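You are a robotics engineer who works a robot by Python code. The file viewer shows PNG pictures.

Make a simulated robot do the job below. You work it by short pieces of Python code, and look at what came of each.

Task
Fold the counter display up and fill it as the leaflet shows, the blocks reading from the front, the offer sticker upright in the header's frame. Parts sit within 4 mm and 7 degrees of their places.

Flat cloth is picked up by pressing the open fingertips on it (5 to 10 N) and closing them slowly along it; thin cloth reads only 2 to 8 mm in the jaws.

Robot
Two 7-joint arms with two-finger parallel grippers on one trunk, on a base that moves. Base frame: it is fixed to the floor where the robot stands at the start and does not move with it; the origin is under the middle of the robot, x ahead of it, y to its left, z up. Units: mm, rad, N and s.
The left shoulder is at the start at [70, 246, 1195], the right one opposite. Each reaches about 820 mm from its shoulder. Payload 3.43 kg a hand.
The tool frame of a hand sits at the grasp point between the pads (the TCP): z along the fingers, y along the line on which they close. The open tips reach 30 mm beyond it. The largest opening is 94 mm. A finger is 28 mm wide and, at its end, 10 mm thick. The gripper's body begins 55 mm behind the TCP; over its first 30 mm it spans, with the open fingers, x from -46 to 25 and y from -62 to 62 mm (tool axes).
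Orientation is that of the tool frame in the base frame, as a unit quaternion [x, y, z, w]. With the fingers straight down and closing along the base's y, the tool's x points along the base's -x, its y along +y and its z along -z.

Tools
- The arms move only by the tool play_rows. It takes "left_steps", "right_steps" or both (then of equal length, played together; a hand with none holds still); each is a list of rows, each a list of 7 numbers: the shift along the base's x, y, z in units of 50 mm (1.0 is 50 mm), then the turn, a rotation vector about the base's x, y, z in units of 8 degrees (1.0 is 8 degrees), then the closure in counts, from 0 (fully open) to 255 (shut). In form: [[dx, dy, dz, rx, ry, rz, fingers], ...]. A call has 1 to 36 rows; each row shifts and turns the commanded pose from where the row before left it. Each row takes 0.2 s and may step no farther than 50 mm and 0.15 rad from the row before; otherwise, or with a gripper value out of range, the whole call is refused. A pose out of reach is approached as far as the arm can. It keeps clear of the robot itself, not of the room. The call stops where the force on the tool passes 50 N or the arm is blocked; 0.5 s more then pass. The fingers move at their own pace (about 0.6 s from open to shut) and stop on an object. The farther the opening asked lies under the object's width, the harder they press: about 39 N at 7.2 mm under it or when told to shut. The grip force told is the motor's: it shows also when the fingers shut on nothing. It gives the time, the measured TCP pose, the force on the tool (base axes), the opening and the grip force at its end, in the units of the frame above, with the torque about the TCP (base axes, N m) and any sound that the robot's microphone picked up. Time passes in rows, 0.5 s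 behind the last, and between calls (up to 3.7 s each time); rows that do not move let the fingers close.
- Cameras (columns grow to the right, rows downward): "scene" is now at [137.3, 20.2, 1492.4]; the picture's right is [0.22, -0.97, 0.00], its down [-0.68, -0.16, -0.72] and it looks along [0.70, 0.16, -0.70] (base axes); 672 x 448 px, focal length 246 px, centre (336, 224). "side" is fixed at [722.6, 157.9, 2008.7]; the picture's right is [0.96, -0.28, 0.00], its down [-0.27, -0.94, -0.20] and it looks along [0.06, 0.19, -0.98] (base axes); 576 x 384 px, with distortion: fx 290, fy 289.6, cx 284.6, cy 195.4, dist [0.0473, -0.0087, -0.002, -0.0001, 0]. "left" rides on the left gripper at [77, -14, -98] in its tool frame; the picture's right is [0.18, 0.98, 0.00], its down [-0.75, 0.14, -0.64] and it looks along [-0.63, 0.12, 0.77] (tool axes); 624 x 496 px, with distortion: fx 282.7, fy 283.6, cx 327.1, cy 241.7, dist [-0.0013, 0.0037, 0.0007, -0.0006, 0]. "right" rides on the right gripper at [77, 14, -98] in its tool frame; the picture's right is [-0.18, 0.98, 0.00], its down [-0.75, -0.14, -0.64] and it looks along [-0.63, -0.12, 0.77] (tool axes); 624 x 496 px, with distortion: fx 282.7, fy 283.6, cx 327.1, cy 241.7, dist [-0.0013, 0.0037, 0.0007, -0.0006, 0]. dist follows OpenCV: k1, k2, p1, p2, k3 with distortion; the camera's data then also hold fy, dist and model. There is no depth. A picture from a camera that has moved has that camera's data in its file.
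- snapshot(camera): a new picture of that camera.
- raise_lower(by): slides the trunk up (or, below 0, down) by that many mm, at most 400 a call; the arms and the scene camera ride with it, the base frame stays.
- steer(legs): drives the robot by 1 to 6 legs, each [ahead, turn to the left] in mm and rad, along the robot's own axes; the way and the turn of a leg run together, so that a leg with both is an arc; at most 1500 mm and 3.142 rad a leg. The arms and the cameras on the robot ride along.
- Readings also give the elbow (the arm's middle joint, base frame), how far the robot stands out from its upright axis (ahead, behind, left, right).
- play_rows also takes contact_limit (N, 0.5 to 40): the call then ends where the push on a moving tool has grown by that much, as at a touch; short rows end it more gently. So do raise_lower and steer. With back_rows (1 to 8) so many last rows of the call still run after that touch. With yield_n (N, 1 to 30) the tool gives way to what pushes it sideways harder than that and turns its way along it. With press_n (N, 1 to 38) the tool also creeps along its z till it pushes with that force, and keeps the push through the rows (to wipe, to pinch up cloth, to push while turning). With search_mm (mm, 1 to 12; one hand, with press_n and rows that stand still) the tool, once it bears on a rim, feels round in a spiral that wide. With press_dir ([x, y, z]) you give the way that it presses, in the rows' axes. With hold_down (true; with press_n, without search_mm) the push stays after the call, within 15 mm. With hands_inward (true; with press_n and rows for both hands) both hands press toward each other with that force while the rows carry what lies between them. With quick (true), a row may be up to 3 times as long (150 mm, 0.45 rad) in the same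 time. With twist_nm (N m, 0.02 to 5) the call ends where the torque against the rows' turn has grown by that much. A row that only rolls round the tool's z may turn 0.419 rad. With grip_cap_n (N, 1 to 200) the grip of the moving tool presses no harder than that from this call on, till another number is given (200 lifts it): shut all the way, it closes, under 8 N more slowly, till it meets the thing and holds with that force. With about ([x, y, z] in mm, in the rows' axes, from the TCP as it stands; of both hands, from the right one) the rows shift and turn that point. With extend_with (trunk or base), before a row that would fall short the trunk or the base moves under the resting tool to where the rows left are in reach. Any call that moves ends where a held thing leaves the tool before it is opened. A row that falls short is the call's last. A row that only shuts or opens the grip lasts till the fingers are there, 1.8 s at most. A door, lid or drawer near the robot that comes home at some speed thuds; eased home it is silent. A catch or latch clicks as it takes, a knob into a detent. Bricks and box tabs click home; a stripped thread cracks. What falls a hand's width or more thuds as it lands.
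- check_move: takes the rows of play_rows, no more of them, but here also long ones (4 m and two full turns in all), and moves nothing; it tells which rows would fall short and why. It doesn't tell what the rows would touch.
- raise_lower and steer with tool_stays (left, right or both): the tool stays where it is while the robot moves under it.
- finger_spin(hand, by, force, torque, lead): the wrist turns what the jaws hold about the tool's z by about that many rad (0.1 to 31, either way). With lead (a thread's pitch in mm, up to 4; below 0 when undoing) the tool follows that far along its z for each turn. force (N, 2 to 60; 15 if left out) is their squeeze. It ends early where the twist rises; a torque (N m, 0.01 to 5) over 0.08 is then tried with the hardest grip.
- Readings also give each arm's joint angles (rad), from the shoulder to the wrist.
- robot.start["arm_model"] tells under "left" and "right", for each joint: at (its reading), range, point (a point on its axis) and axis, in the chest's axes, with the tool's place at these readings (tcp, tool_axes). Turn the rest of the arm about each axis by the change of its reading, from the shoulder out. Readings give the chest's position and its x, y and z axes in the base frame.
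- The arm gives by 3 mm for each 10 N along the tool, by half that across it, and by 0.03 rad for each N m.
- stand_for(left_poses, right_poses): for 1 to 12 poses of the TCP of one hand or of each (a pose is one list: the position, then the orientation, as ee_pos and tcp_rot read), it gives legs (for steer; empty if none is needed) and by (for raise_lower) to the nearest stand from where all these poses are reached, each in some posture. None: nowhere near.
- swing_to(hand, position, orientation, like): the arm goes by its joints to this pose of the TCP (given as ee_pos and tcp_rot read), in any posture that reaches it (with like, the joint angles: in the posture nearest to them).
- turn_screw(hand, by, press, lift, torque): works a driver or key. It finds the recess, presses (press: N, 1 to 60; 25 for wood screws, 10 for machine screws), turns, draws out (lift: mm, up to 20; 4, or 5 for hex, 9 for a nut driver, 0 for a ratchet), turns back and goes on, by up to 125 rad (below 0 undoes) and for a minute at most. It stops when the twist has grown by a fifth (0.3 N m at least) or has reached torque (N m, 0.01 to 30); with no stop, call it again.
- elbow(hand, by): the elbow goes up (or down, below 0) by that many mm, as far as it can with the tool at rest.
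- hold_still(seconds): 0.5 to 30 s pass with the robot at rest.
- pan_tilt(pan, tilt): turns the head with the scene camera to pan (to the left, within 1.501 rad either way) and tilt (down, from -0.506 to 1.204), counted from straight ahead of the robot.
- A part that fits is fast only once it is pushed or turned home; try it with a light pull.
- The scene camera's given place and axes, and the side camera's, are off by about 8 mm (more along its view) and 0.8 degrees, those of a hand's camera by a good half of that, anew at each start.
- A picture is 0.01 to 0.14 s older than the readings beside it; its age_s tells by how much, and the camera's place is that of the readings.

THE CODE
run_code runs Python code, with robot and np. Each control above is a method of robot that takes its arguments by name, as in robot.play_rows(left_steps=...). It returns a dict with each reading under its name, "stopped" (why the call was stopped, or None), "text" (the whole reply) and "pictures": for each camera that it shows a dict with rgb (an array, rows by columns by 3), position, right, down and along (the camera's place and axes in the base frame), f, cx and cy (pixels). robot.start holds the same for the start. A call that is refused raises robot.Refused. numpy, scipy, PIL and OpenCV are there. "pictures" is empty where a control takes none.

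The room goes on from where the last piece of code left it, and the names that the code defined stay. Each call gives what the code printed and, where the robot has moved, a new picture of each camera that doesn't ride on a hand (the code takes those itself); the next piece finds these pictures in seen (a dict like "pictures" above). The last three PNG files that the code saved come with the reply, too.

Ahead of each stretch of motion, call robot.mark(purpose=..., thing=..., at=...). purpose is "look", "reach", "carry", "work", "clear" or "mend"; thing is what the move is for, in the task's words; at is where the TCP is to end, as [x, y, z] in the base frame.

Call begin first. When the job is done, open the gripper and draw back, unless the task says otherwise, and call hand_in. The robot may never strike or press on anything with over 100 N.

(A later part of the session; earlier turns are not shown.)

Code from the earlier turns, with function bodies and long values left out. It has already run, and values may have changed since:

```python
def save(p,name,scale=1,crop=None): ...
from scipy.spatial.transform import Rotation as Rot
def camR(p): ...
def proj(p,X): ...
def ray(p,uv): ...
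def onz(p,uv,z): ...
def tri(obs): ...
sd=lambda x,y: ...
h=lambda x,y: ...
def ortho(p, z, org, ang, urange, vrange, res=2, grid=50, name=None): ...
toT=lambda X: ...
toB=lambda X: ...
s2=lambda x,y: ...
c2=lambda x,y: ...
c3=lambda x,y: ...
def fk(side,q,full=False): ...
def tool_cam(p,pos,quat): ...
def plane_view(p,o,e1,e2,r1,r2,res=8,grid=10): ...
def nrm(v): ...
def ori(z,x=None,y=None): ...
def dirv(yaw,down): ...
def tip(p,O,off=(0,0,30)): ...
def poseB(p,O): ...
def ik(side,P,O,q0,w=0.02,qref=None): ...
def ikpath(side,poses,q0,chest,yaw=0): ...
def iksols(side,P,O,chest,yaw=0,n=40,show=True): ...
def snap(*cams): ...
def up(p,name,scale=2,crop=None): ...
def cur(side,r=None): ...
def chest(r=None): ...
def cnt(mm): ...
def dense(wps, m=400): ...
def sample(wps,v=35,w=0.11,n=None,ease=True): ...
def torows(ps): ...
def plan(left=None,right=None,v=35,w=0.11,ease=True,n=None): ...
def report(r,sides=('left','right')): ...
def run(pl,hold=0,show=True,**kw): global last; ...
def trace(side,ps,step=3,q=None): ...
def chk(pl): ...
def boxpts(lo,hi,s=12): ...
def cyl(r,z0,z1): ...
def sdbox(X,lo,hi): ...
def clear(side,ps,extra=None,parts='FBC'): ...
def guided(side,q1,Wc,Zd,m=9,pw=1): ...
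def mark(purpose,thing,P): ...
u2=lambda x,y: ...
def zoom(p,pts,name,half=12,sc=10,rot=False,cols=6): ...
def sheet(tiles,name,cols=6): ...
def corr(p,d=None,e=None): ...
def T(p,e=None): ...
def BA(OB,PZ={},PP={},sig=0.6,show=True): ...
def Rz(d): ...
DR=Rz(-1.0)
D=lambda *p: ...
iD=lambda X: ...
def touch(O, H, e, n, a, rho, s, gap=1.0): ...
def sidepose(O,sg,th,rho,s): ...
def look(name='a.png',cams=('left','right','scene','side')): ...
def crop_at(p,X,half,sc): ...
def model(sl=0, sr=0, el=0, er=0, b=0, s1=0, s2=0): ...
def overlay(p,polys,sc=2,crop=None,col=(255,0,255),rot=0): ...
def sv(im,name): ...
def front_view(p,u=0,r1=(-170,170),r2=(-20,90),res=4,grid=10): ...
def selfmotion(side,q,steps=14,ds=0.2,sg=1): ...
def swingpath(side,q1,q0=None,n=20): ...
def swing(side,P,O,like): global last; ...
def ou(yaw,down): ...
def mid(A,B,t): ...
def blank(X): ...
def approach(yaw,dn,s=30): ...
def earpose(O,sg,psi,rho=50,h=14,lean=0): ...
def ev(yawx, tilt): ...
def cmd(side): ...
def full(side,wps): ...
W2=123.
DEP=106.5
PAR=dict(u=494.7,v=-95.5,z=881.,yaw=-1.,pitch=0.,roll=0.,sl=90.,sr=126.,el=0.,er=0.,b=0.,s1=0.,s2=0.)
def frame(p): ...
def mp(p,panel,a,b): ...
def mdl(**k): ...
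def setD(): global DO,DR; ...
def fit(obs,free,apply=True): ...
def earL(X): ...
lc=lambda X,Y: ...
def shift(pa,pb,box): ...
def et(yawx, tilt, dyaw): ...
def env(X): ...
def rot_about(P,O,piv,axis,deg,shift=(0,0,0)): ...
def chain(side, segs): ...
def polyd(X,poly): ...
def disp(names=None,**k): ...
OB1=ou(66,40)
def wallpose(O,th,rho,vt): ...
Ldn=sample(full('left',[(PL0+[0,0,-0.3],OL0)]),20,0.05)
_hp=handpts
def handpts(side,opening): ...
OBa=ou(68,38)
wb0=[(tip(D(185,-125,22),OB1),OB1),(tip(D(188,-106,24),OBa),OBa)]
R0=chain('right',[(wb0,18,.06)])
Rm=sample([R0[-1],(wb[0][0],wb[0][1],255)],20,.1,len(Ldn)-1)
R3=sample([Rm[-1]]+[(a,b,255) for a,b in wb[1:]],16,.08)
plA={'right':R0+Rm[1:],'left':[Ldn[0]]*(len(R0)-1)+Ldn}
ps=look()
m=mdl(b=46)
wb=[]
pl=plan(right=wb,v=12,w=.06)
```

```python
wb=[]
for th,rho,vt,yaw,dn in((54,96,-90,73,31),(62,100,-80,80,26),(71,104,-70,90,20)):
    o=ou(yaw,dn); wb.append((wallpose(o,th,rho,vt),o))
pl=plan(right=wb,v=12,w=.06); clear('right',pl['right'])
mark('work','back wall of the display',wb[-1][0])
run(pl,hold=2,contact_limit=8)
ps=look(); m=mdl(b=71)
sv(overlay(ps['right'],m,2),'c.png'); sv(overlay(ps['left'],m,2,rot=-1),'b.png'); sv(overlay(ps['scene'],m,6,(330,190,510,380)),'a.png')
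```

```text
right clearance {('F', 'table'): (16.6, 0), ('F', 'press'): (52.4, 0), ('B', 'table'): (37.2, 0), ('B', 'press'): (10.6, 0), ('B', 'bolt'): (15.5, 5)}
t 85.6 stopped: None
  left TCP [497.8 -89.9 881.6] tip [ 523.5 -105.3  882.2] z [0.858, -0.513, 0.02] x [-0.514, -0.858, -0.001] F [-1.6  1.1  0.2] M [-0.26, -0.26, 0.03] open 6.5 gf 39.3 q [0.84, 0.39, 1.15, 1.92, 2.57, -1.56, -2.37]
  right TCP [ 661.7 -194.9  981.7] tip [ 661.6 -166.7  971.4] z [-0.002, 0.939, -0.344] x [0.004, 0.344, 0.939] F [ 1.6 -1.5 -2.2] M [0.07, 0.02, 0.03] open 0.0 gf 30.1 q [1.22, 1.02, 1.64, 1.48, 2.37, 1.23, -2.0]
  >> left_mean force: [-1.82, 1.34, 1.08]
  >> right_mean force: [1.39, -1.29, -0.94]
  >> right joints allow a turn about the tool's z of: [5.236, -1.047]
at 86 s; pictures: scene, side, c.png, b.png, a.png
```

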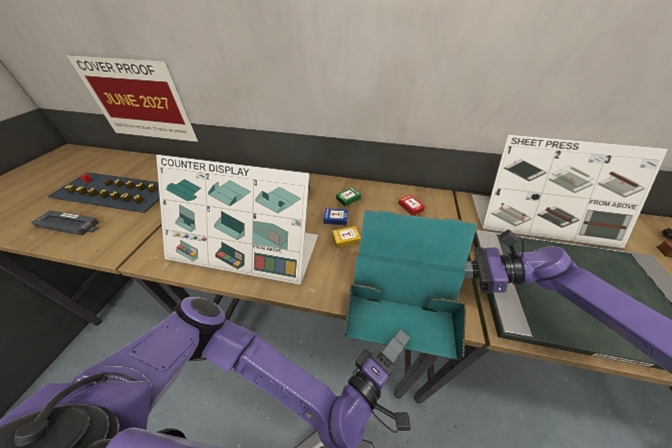

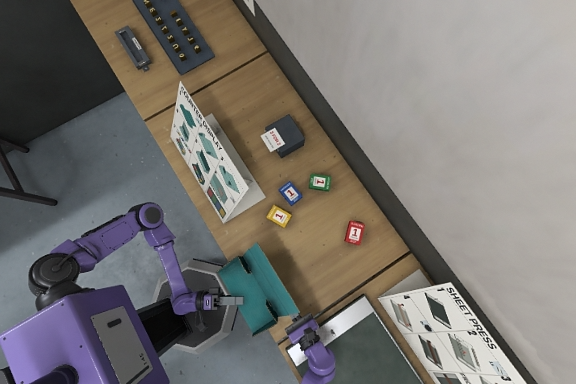

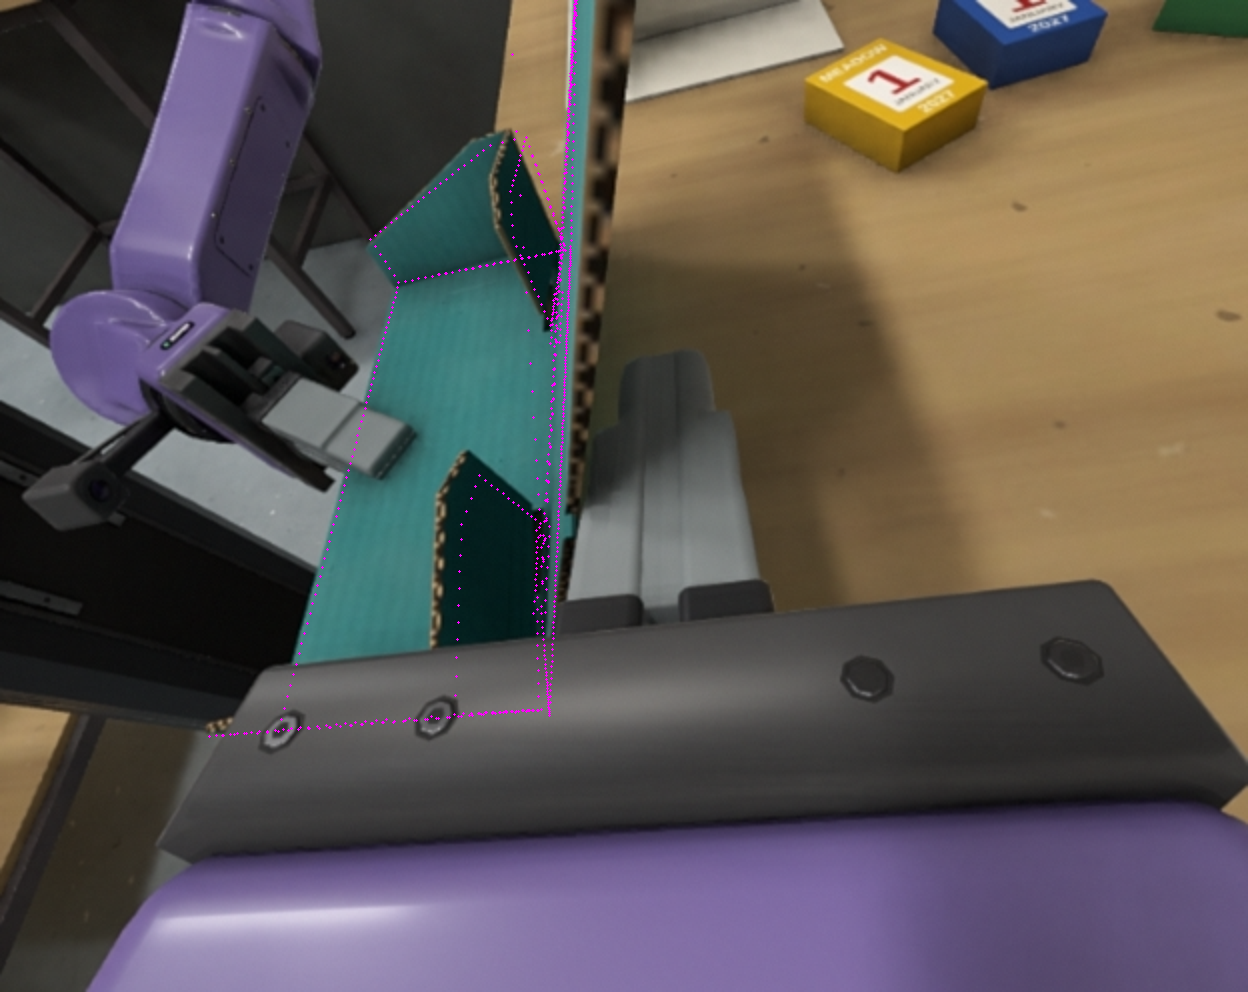

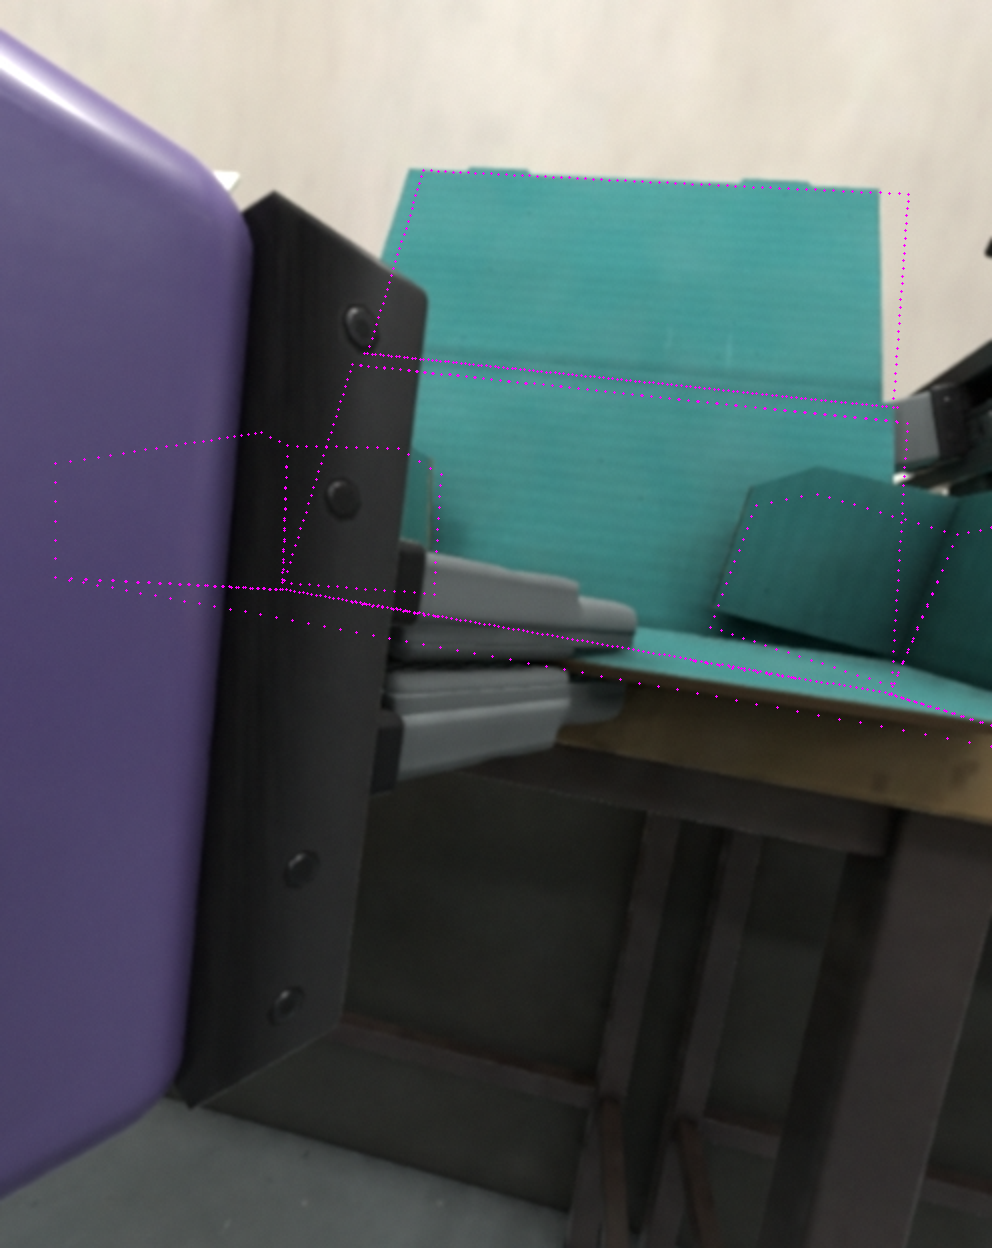

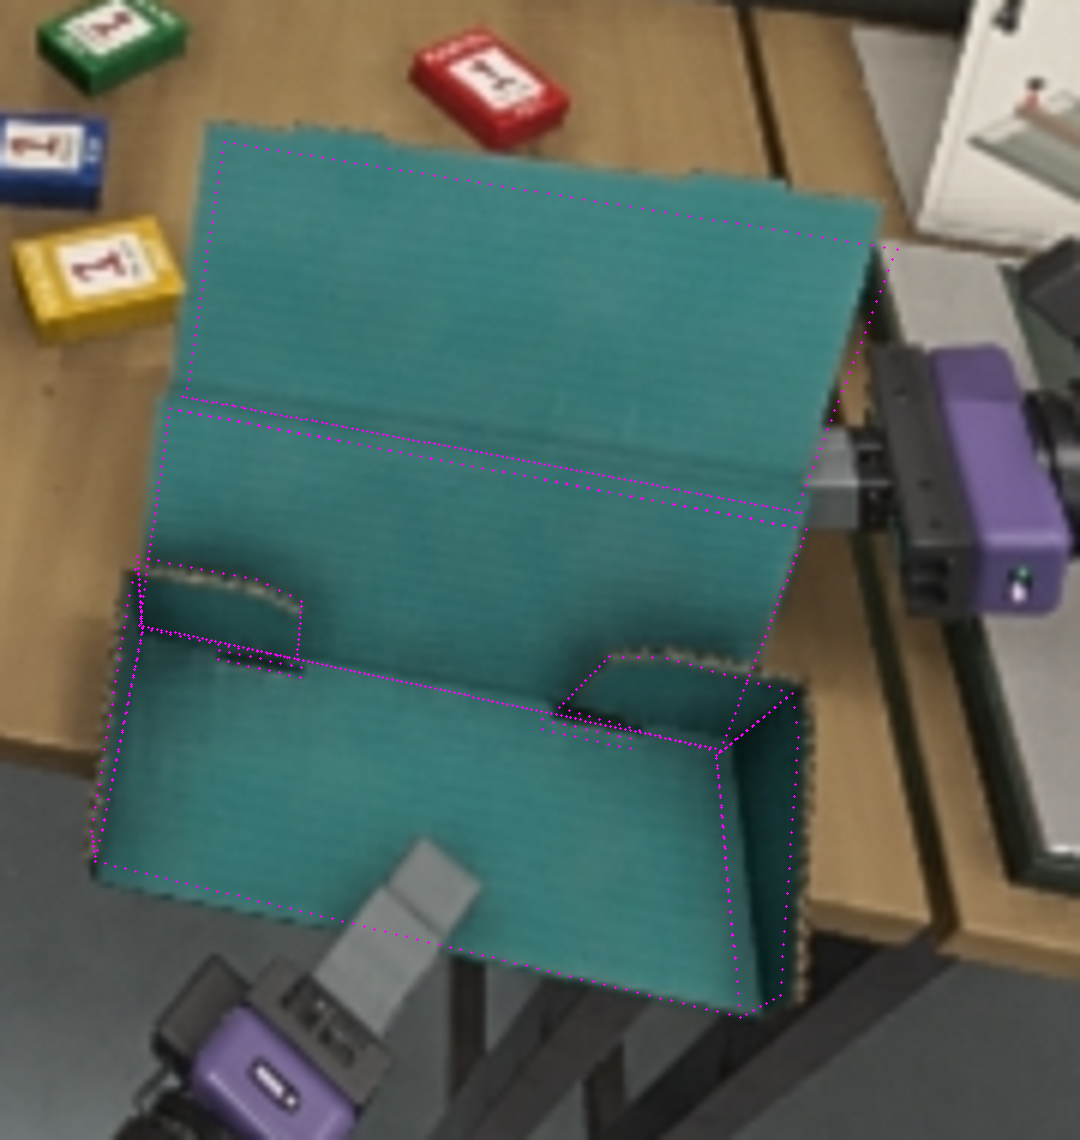

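```python
p=ps['right']; q=ps['left']; lr=lambda X,Y:(Y/2,496-X/2)
PAR.update(b=68.)
fit([(q,'s2',(115.5,119),lr(409,169)),(q,'s2',(115.5,-119),lr(879,189)),(q,'b',(117.5,-125),lr(893,404)),(q,'er',(50,61),lr(818,466)),(q,'er',(69,51),lr(750,490)),(q,'er',(69,3),lr(718,611)),(q,'er',(0,61),lr(958,497)),(q,'base',((0,0),(0,-100)),lr(700,683)),(q,'base',((0,0),(0,-100)),lr(985,719)),
 (p,'base',(0,W2),h(398,284)),(p,'sl',(0,28.5),h(369,243)),(p,'sl',(103.5,61),h(508,131)),(p,'base',((0,0),(0,-100)),h(297,660)),(p,'er',(69,51),h(466,453)),(p,'er',(50,61),h(442,490)),(p,'el',(69,3),h(547,326)),(p,'b',(117.5,-125),h(574,538))],['u','v','z','yaw','pitch','roll','sl','sr','el','er','b','s1'])
m=mdl(); sv(overlay(p,m,2),'c.png'); sv(overlay(q,m,2,rot=-1),'b.png')
```

```text
{'u': 496.59, 'v': -98.47, 'z': 882.53, 'yaw': 1.28, 'pitch': 3.87, 'roll': -1.94, 'sl': 88.58, 'sr': 83.02, 'el': 92.93, 'er': 91.72, 'b': 64.83, 's1': 1.28} res [ 1.2 -0.1 -1.2  0.1 -1.   1.6 -0.4  3.5 -4.5 -0.1 -2.1  3.5 -0.1  3.   1.5 -0.5  0.   3.1 -1.4  2.9  1.2  0.8  0.4 -1.1 -0.9  0.2  2.4 -0.3 -1.2 -0.2  4. ]
at 86 s; pictures: c.png, b.png
```

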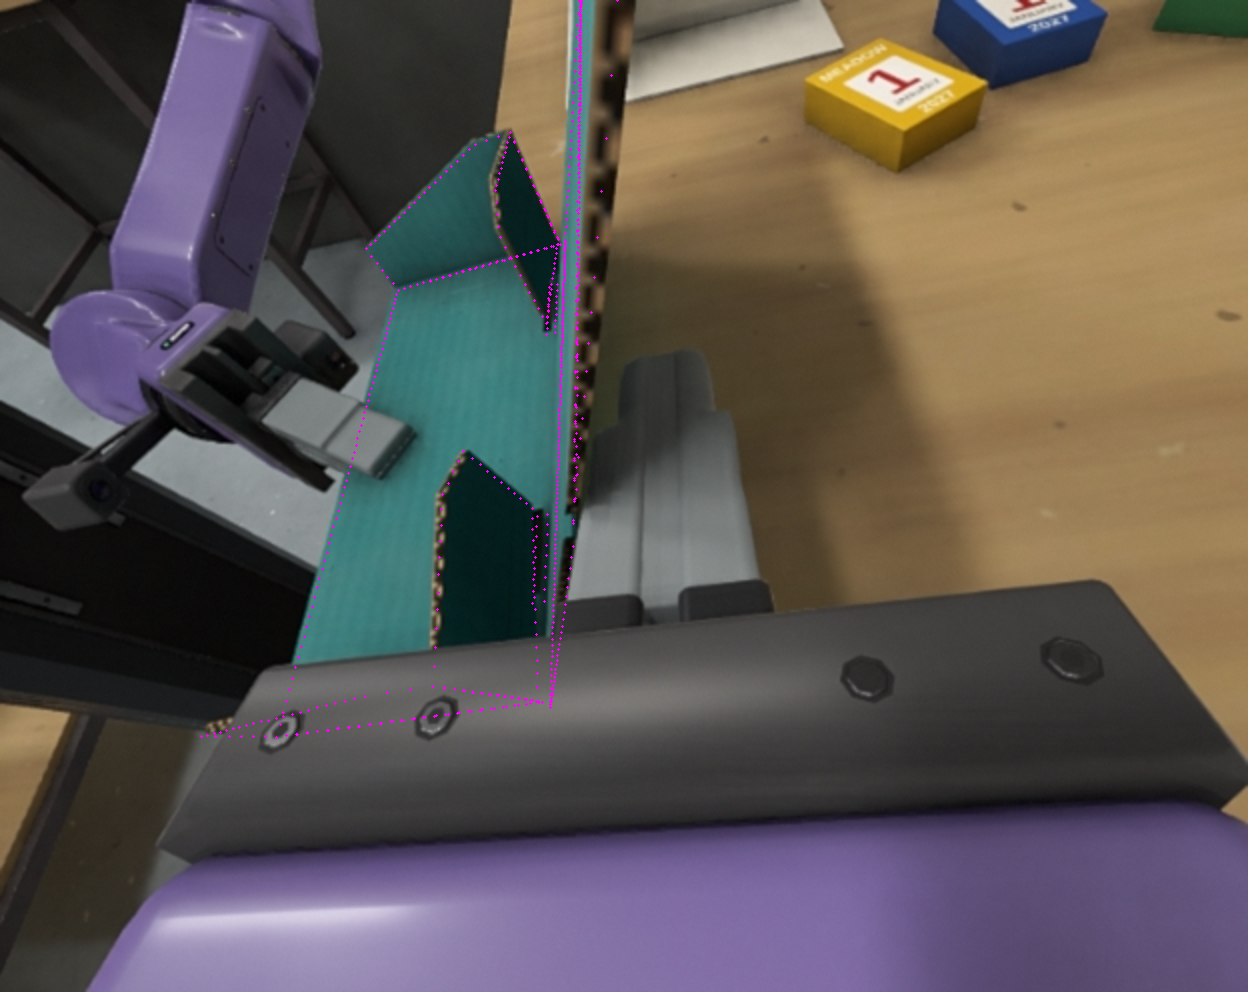

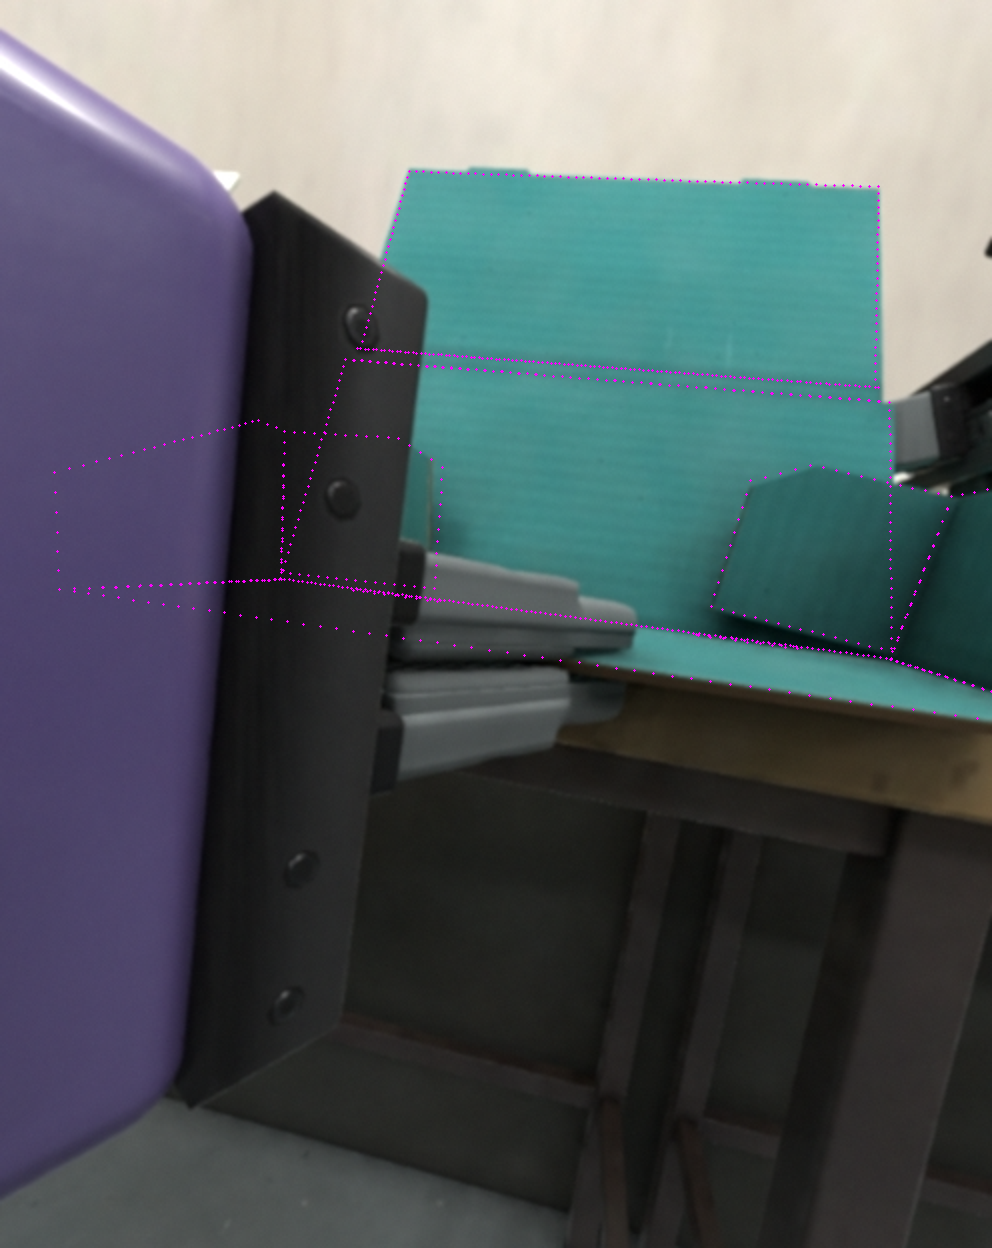

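```python
PAR.update(pitch=0.,roll=0.,z=881.,s1=0.,u=496.3,v=-97.); setD()
def fcloud(o):
    h_=o/2
    A=np.vstack([boxpts((-14,h_,-55),(14,h_+17,4),4),boxpts((-14,h_,4),(14,h_+9.5,29),4),boxpts((-14,h_-2.3,-45),(14,h_,8),4)])
    B=A*[1,-1,1]; return A,B
def og(yaw,dn,gam):
    o=ou(yaw,dn); return o@Rot.from_euler('z',gam,degrees=True).as_matrix()
o=og(90,0,20); print(o.round(2).tolist())
def innerpose(O,phi,d,vt,opening,b=92):
    # finger A (nearer the robot) bears on the outer face of the header panel, folded phi from the back wall
    p=dict(PAR,b=b,s1=phi/2,s2=phi/2); H=mp(p,'s2',0,vt); e=nrm(mp(p,'s2',100,vt)-H); t=np.radians(b+phi); n=DR@np.array([-np.sin(t),0,np.cos(t)])
    A,B=fcloud(opening); sg=1 if O[0,1]<0 else -1; A=A if sg>0 else B
    c=np.array([0,sg*(opening/2+5),30.]); P=H+e*d-O@c; X=P+A@O.T; k=iD(X)[:,1]>-120
    return P-n*(((X[k]-H)@n).max()+1)
wc=[]
for th,rho,vt,yaw,dn in((78,128,-66,95,16),(86,170,-62,97,12)):
    o=ou(yaw,dn); wc.append((wallpose(o,th,rho,vt),o,255)); clear('right',[(wc[-1][0],o,255)],disp(b=th),parts='BC')
for phi,d,vt,yaw,dn in((2,88,-60,97,10),(15,90,-60,97,10),(35,84,-60,96,10),(55,76,-60,95,10)):
    o=ou(yaw,dn); wc.append((innerpose(o,phi,d,vt,0),o,255)); print(phi,iD(wc[-1][0]+30*o[:,2])); clear('right',[(wc[-1][0],o,255)],disp(b=92,s1=phi/2,s2=phi/2),parts='BC')
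pl=plan(right=wc,v=18,w=.06); chk(pl); trace('right',pl['right'],4)
```

```text
[[0.34, 0.94, 0.0], [-0.0, -0.0, 1.0], [0.94, -0.34, 0.0]]
right clearance {('B', 'bolt'): (38.5, 0), ('B', 'sr'): (50.8, 0), ('B', 'er'): (50.8, 0), ('B', 'b'): (30.6, 0), ('B', 's1'): (33.3, 0), ('B', 's2'): (21.8, 0), ('C', 's2'): (31.9, 0)}
right clearance {('B', 'b'): (39.0, 0), ('B', 's1'): (39.3, 0), ('B', 's2'): (21.8, 0), ('C', 's2'): (46.5, 0)}
2 [111.6 -59.5 213. ]
right clearance {('B', 's2'): (23.6, 0)}
15 [ 91.8 -59.5 214. ]
right clearance {('B', 's2'): (24.6, 0)}
35 [ 65.9 -59.6 199.7]
right clearance {('B', 'b'): (55.9, 0), ('B', 's1'): (52.2, 0), ('B', 's2'): (26.2, 0)}
55 [ 48.2 -59.7 177.3]
right clearance {('B', 'b'): (36.3, 0), ('B', 's1'): (35.6, 0), ('B', 's2'): (27.2, 0)}
14 rows: every row is in reach
0 tip [ 661.4 -166.4  971.7] wrist [ 661.9 -373.  1047.4] elbow [ 362.  -495.2 1136.1] [1.22, 1.02, 1.63, 1.48, 2.37, 1.23, -2.0] 0.0
4 tip [ 643.3 -157.5 1023.6] wrist [ 666.9 -369.8 1076.6] elbow [ 362.9 -496.2 1142.8] [1.25, 1.02, 1.67, 1.5, 2.41, 1.38, -2.06] 0.0
8 tip [ 616.2 -154.2 1089.2] wrist [ 642.7 -369.1 1128. ] elbow [ 341.2 -513.4 1159.4] [1.3, 1.13, 1.73, 1.67, 2.47, 1.36, -1.97] 0.0
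12 tip [ 556.4 -155.3 1073.8] wrist [ 577.8 -370.9 1112. ] elbow [ 291.2 -537.4 1166. ] [1.23, 1.32, 1.71, 1.93, 2.54, 1.22, -1.98] 0.0
14 tip [ 545.9 -155.6 1058.3] wrist [ 564.7 -371.4 1096.5] elbow [ 282.7 -540.2 1165.2] [1.19, 1.35, 1.69, 1.96, 2.56, 1.19, -2.01] 0.0
at 86 s; pictures: scene, side
```

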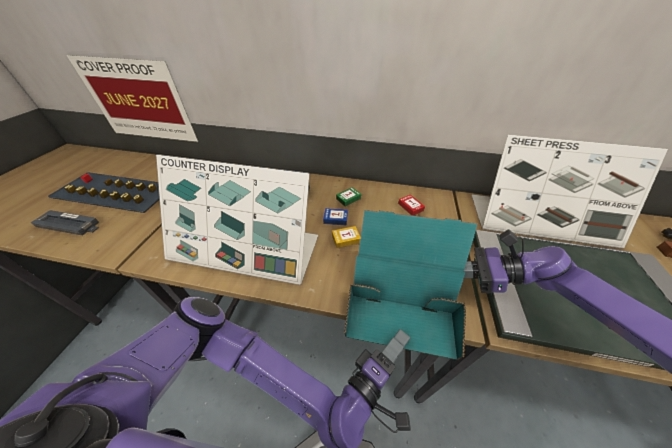

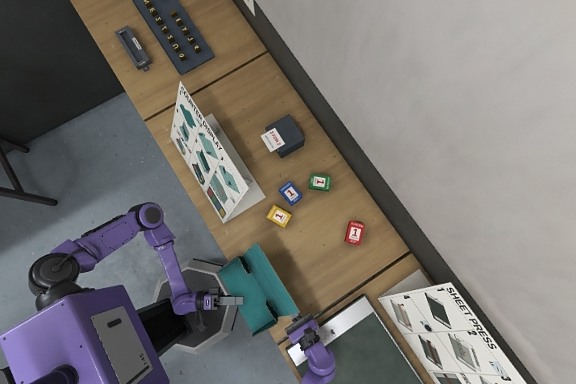

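```python
pl=plan(right=wc[:4],v=18,w=.06)
mark('work','back wall of the display',wc[3][0])
run(pl,hold=2,contact_limit=9)
ps=look(); m=mdl(b=92,s1=8,s2=8)
sv(overlay(ps['right'],m,2),'c.png'); sv(overlay(ps['left'],m,2,rot=-1),'b.png'); sv(overlay(ps['scene'],m,6,(330,190,510,380)),'a.png')
```

```text
t 92.2 stopped: None
  left TCP [496.9 -91.4 881.3] tip [ 522.7 -106.8  881.5] z [0.858, -0.514, 0.006] x [-0.514, -0.858, -0.001] F [-0.7 -0.1 -1.2] M [0.05, -0.22, -0.12] open 6.5 gf 38.8 q [0.84, 0.39, 1.15, 1.92, 2.59, -1.55, -2.38]
  right TCP [ 593.8 -183.8 1099.6] tip [ 590.2 -154.4 1094.4] z [-0.118, 0.978, -0.174] x [-0.022, 0.172, 0.985] F [ 0.7  0.9 -0.8] M [0.01, -0.0, -0.03] open 0.0 gf 30.4 q [1.29, 1.22, 1.73, 1.79, 2.5, 1.31, -1.95]
  >> left_mean force: [-1.47, -1.02, 0.03]
  >> right_mean force: [0.72, 0.35, -0.43]
  >> right joints allow a turn about the tool's z of: [5.061, -1.047]
at 92 s; pictures: scene, side, c.png, b.png, a.png
```

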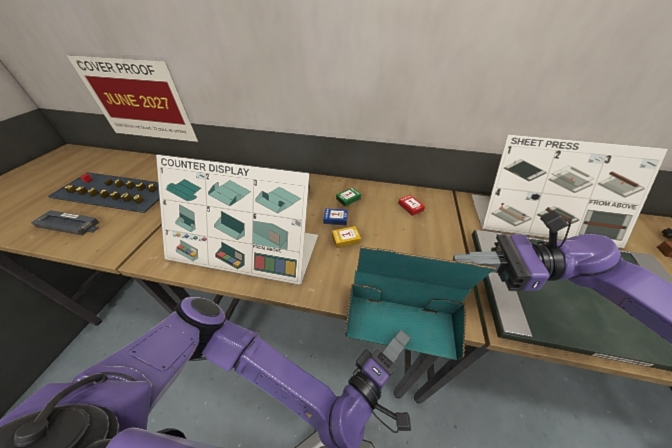

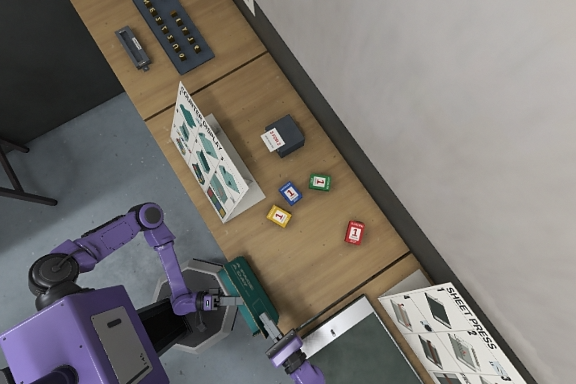

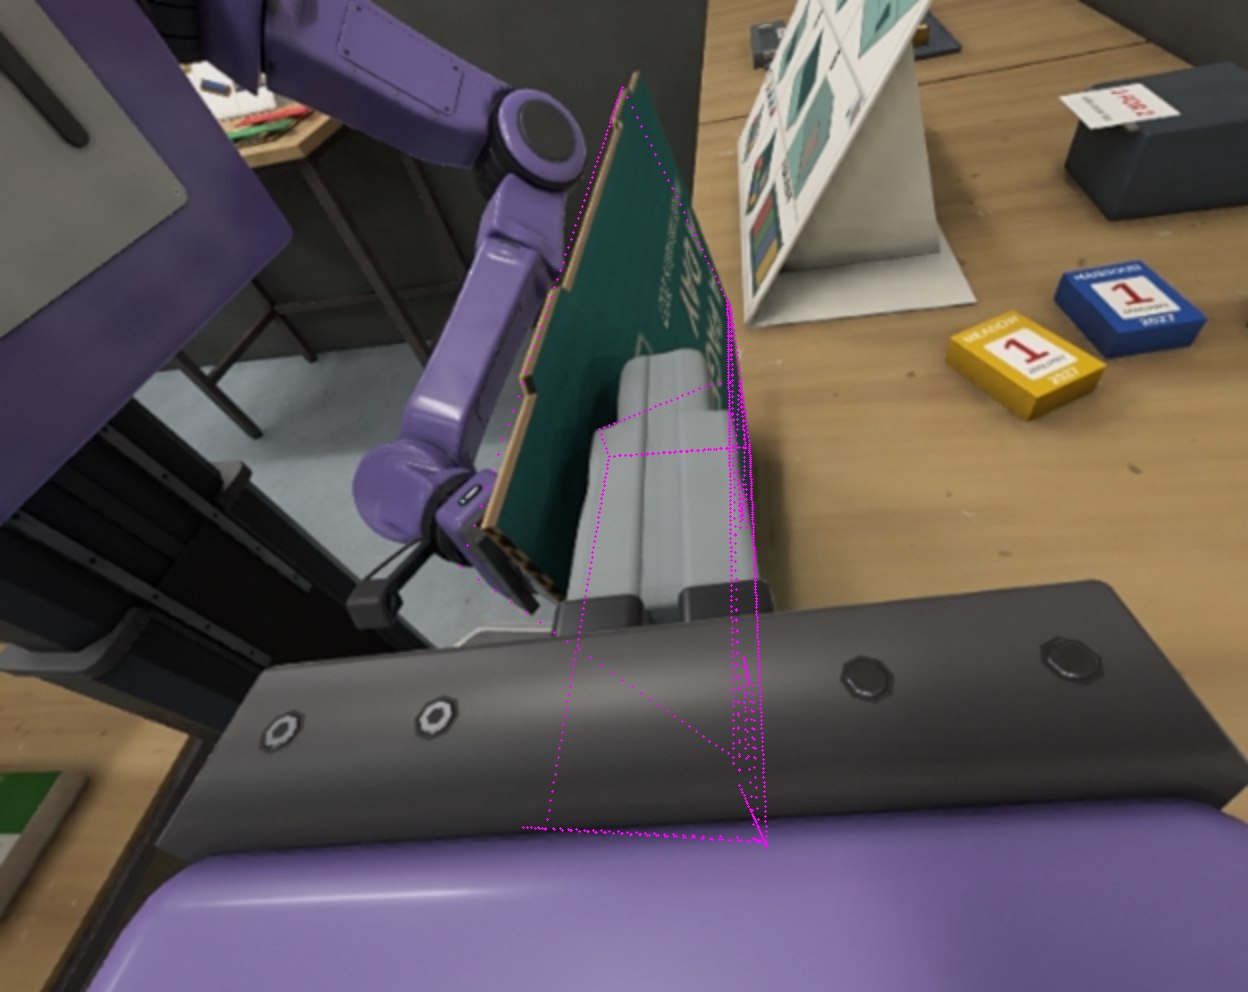

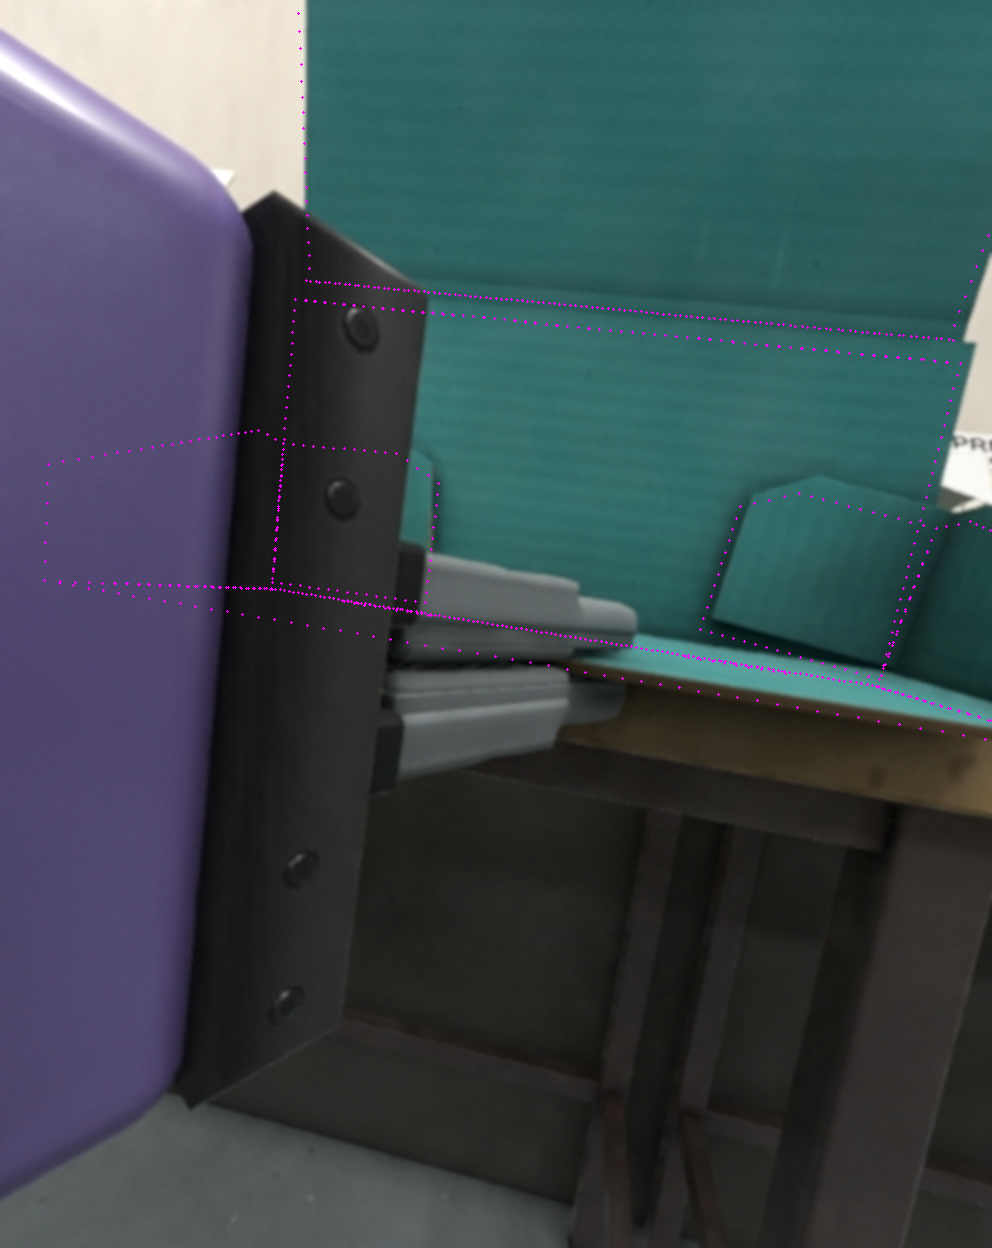

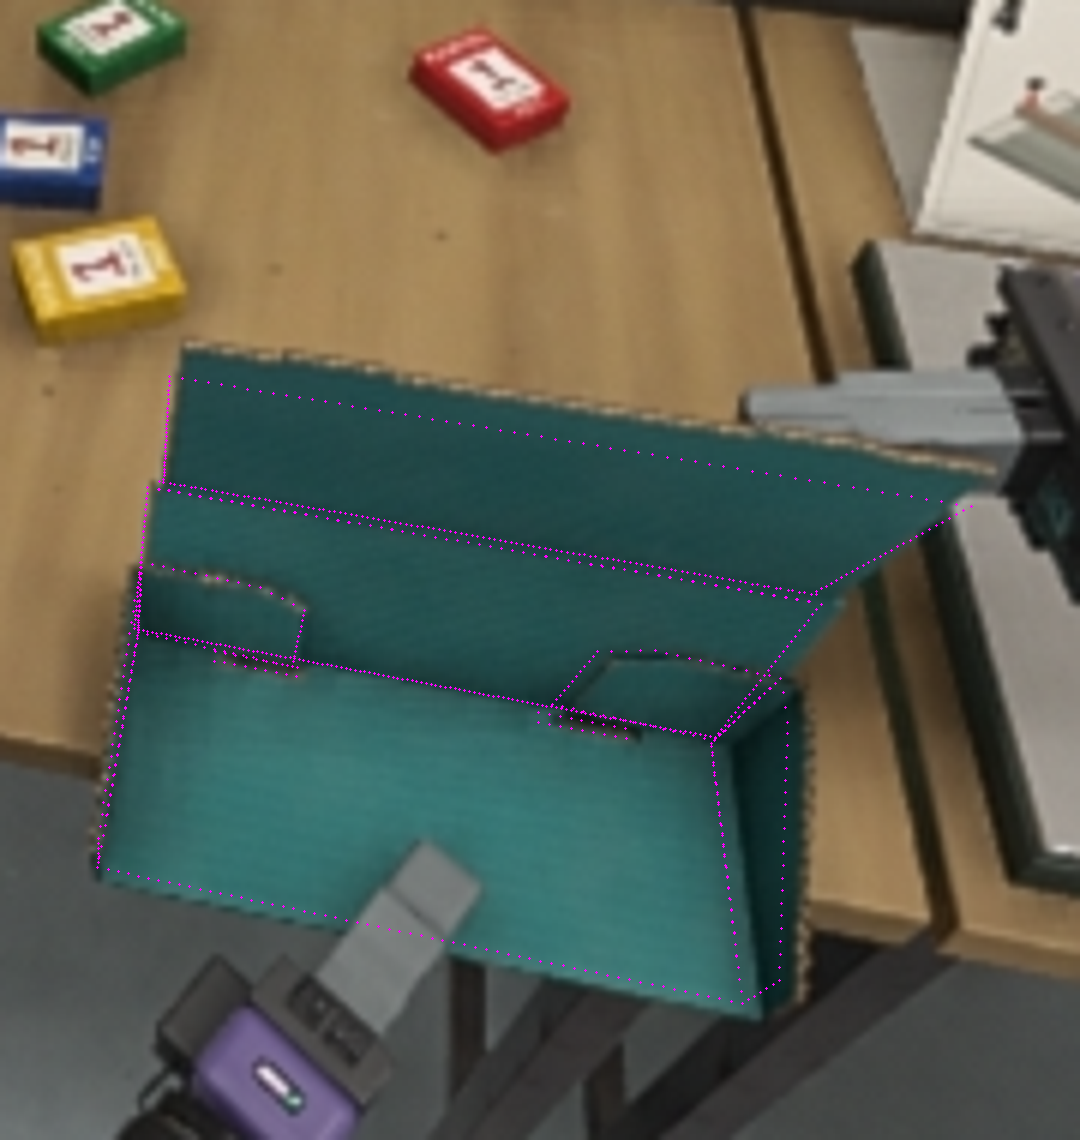

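```python
PAR.update(b=92.,s1=7.,s2=7.,yaw=0.8,v=-97.5); setD()
def bgap(P,O,opening,b=92):
    A,B=fcloud(opening); X=P+A@O.T; Y=iD(X); k=(Y[:,1]>-126)&(Y[:,2]<119); t=np.radians(b)
    if not k.any(): return None,Y[:,2].min()
    return round(float((((Y[k,0]-DEP)*np.sin(t)-Y[k,2]*np.cos(t)).min())-1),1),round(float(Y[Y[:,1]>-126][:,2].min()),1)
wd=[]
for phi,d,vt,yaw,dn,gam,op in((35,84,-60,96,10,6,16),(55,74,-60,95,10,14,44),(75,62,-60,93,10,22,72),(90,54,-60,92,10,28,88),(105,48,-60,91,10,28,78),(120,44,-60,91,10,25,66),(140,40,-60,91,10,18,48),(155,36,-60,91,10,12,34)):
    o=og(yaw,dn,gam); P=innerpose(o,phi,d,vt,op); wd.append((P,o,cnt(op)))
    A,B=fcloud(op); Y=iD(P+B@o.T); print(phi,iD(P+30*o[:,2]),'B gap,lowest',bgap(P,o,op),'A lowest over side',Y[Y[:,1]<-118][:,2].min().round(1))
    clear('right',[wd[-1]],disp(b=92,s1=phi/2,s2=phi/2),parts='BC')
chk(plan(right=wd,v=18,w=.06))
```

```text
35 [ 73.9 -59.1 198.5] B gap,lowest (None, np.float64(183.12147468433133)) A lowest over side 195.6
right clearance {('B', 'b'): (52.4, 0), ('B', 's1'): (49.3, 0), ('B', 's2'): (26.2, 0)}
55 [ 71.4 -59.2 170.2] B gap,lowest (None, np.float64(149.4810241367015)) A lowest over side 171.9
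right clearance {('B', 'b'): (27.9, 0), ('B', 's1'): (30.5, 0), ('B', 's2'): (28.0, 0)}
75 [ 79.  -61.2 136.5] B gap,lowest (2.5, 107.1) A lowest over side 146.5
right clearance {('B', 'sr'): (38.4, 0), ('B', 'er'): (38.4, 0), ('B', 'b'): (23.8, 0), ('B', 's1'): (28.1, 0), ('B', 's2'): (28.7, 0)}
90 [ 86.1 -63.1 112.9] B gap,lowest (12.4, 76.1) A lowest over side 130.4
right clearance {('B', 'press'): (42.5, 0), ('B', 'sr'): (26.7, 0), ('B', 'er'): (26.7, 0), ('B', 'b'): (22.0, 0), ('B', 's1'): (26.0, 0), ('B', 's2'): (27.2, 0)}
105 [ 85.5 -63.5 100.6] B gap,lowest (6.6, 66.1) A lowest over side 115.7
right clearance {('B', 'table'): (47.7, 0), ('B', 'press'): (30.3, 0), ('B', 'base'): (59.1, 0), ('B', 'sr'): (25.1, 0), ('B', 'er'): (25.1, 0), ('B', 'b'): (21.1, 0), ('B', 's1'): (24.2, 0), ('B', 's2'): (25.7, 0)}
120 [ 86.7 -62.7  92.2] B gap,lowest (3.7, 62.2) A lowest over side 102.8
right clearance {('B', 'table'): (41.2, 0), ('B', 'press'): (24.3, 0), ('B', 'base'): (55.1, 0), ('B', 'sr'): (22.7, 0), ('B', 'er'): (23.2, 0), ('B', 'b'): (19.1, 0), ('B', 's1'): (22.9, 0), ('B', 's2'): (24.4, 0)}
140 [ 90.6 -61.5  85.6] B gap,lowest (2.0, 62.4) A lowest over side 89.4
right clearance {('B', 'table'): (39.8, 0), ('B', 'press'): (22.4, 0), ('B', 'base'): (54.7, 0), ('B', 'sr'): (20.5, 0), ('B', 'er'): (21.4, 0), ('B', 'b'): (16.0, 0), ('B', 's1'): (20.2, 0), ('B', 's2'): (21.7, 0), ('C', 'b'): (58.8, 0)}
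155 [ 94.4 -60.7  84.7] B gap,lowest (0.9, 66.0) A lowest over side 84.6
right clearance {('B', 'table'): (44.1, 0), ('B', 'press'): (26.5, 0), ('B', 'base'): (57.2, 0), ('B', 'sr'): (19.6, 0), ('B', 'er'): (19.6, 0), ('B', 'b'): (15.4, 0), ('B', 's1'): (19.4, 0), ('B', 's2'): (20.9, 0), ('C', 'b'): (58.5, 0)}
16 rows: every row is in reach
at 92 s; pictures: scene, side
```

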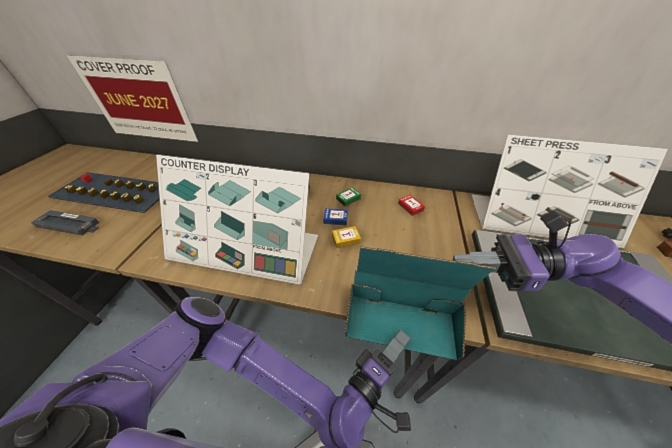

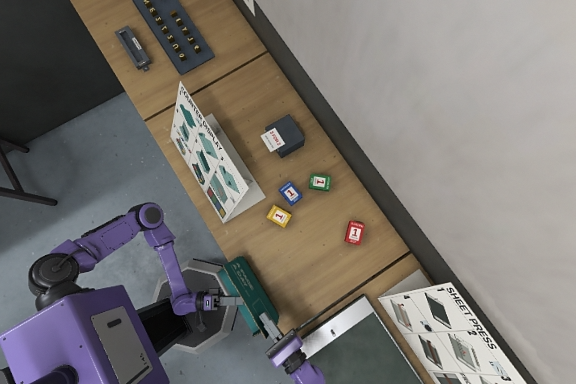

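```python
wd=[]
for phi,d,vt,yaw,dn,gam,op in((35,84,-60,96,10,6,26),(55,72,-60,95,10,13,62),(75,60,-60,93,10,21,86),(90,53,-60,92,10,26,86),(105,48,-60,91,10,27,76)):
    o=og(yaw,dn,gam); P=innerpose(o,phi,d,vt,op); wd.append((P,o,cnt(op)))
    A,B=fcloud(op); print(phi,bgap(P,o,op),{k:round(float(v.min()),1) for k,v in disp(('b','s1','s2'),b=92,s1=phi/2,s2=phi/2)(P+A@o.T).items()})
pl=plan(right=wd,v=11,w=.05); chk(pl)
mark('work','header of the display',wd[-1][0])
run(pl,hold=2)
ps=look(); m=mdl(b=92,s1=52,s2=52)
sv(overlay(ps['right'],m,2),'c.png'); sv(overlay(ps['left'],m,2,rot=-1),'b.png'); sv(overlay(ps['scene'],m,6,(330,190,510,380)),'a.png')
```

```text
35 (None, np.float64(182.09207027396698)) {'b': 63.7, 's1': 57.1, 's2': 27.0}
55 (None, np.float64(145.31743326873809)) {'b': 29.8, 's1': 25.0, 's2': 24.7}
75 (18.1, 102.9) {'b': 18.1, 's1': 19.3, 's2': 24.9}
90 (13.6, 80.1) {'b': 13.6, 's1': 23.6, 's2': 30.4}
105 (5.7, 68.4) {'b': 5.7, 's1': 21.9, 's2': 28.9}
13 rows: every row is in reach
t 95.3 stopped: None
  left TCP [497.5 -91.2 881.5] tip [ 523.3 -106.5  881.5] z [0.859, -0.512, 0.001] x [-0.512, -0.859, 0.004] F [ 0.6 -1.  -0.6] M [0.05, 0.08, 0.03] open 6.5 gf 38.9 q [0.84, 0.39, 1.16, 1.92, 2.6, -1.55, -2.38]
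  right TCP [ 580.5 -187.9  987.9] tip [ 580.  -158.3  982.9] z [-0.016, 0.986, -0.166] x [0.449, 0.156, 0.88] F [-1.3  0.9  3. ] M [0.08, 0.13, -0.03] open 76.5 gf 1.2 q [1.14, 1.23, 1.58, 1.78, 2.63, 1.14, -1.73]
  >> left_mean force: [0.42, -0.5, -1.57]
  >> right_mean force: [-0.65, 0.84, 2.49]
  >> right joints allow a turn about the tool's z of: [4.887, -1.396]
at 95 s; pictures: scene, side, c.png, b.png, a.png
```

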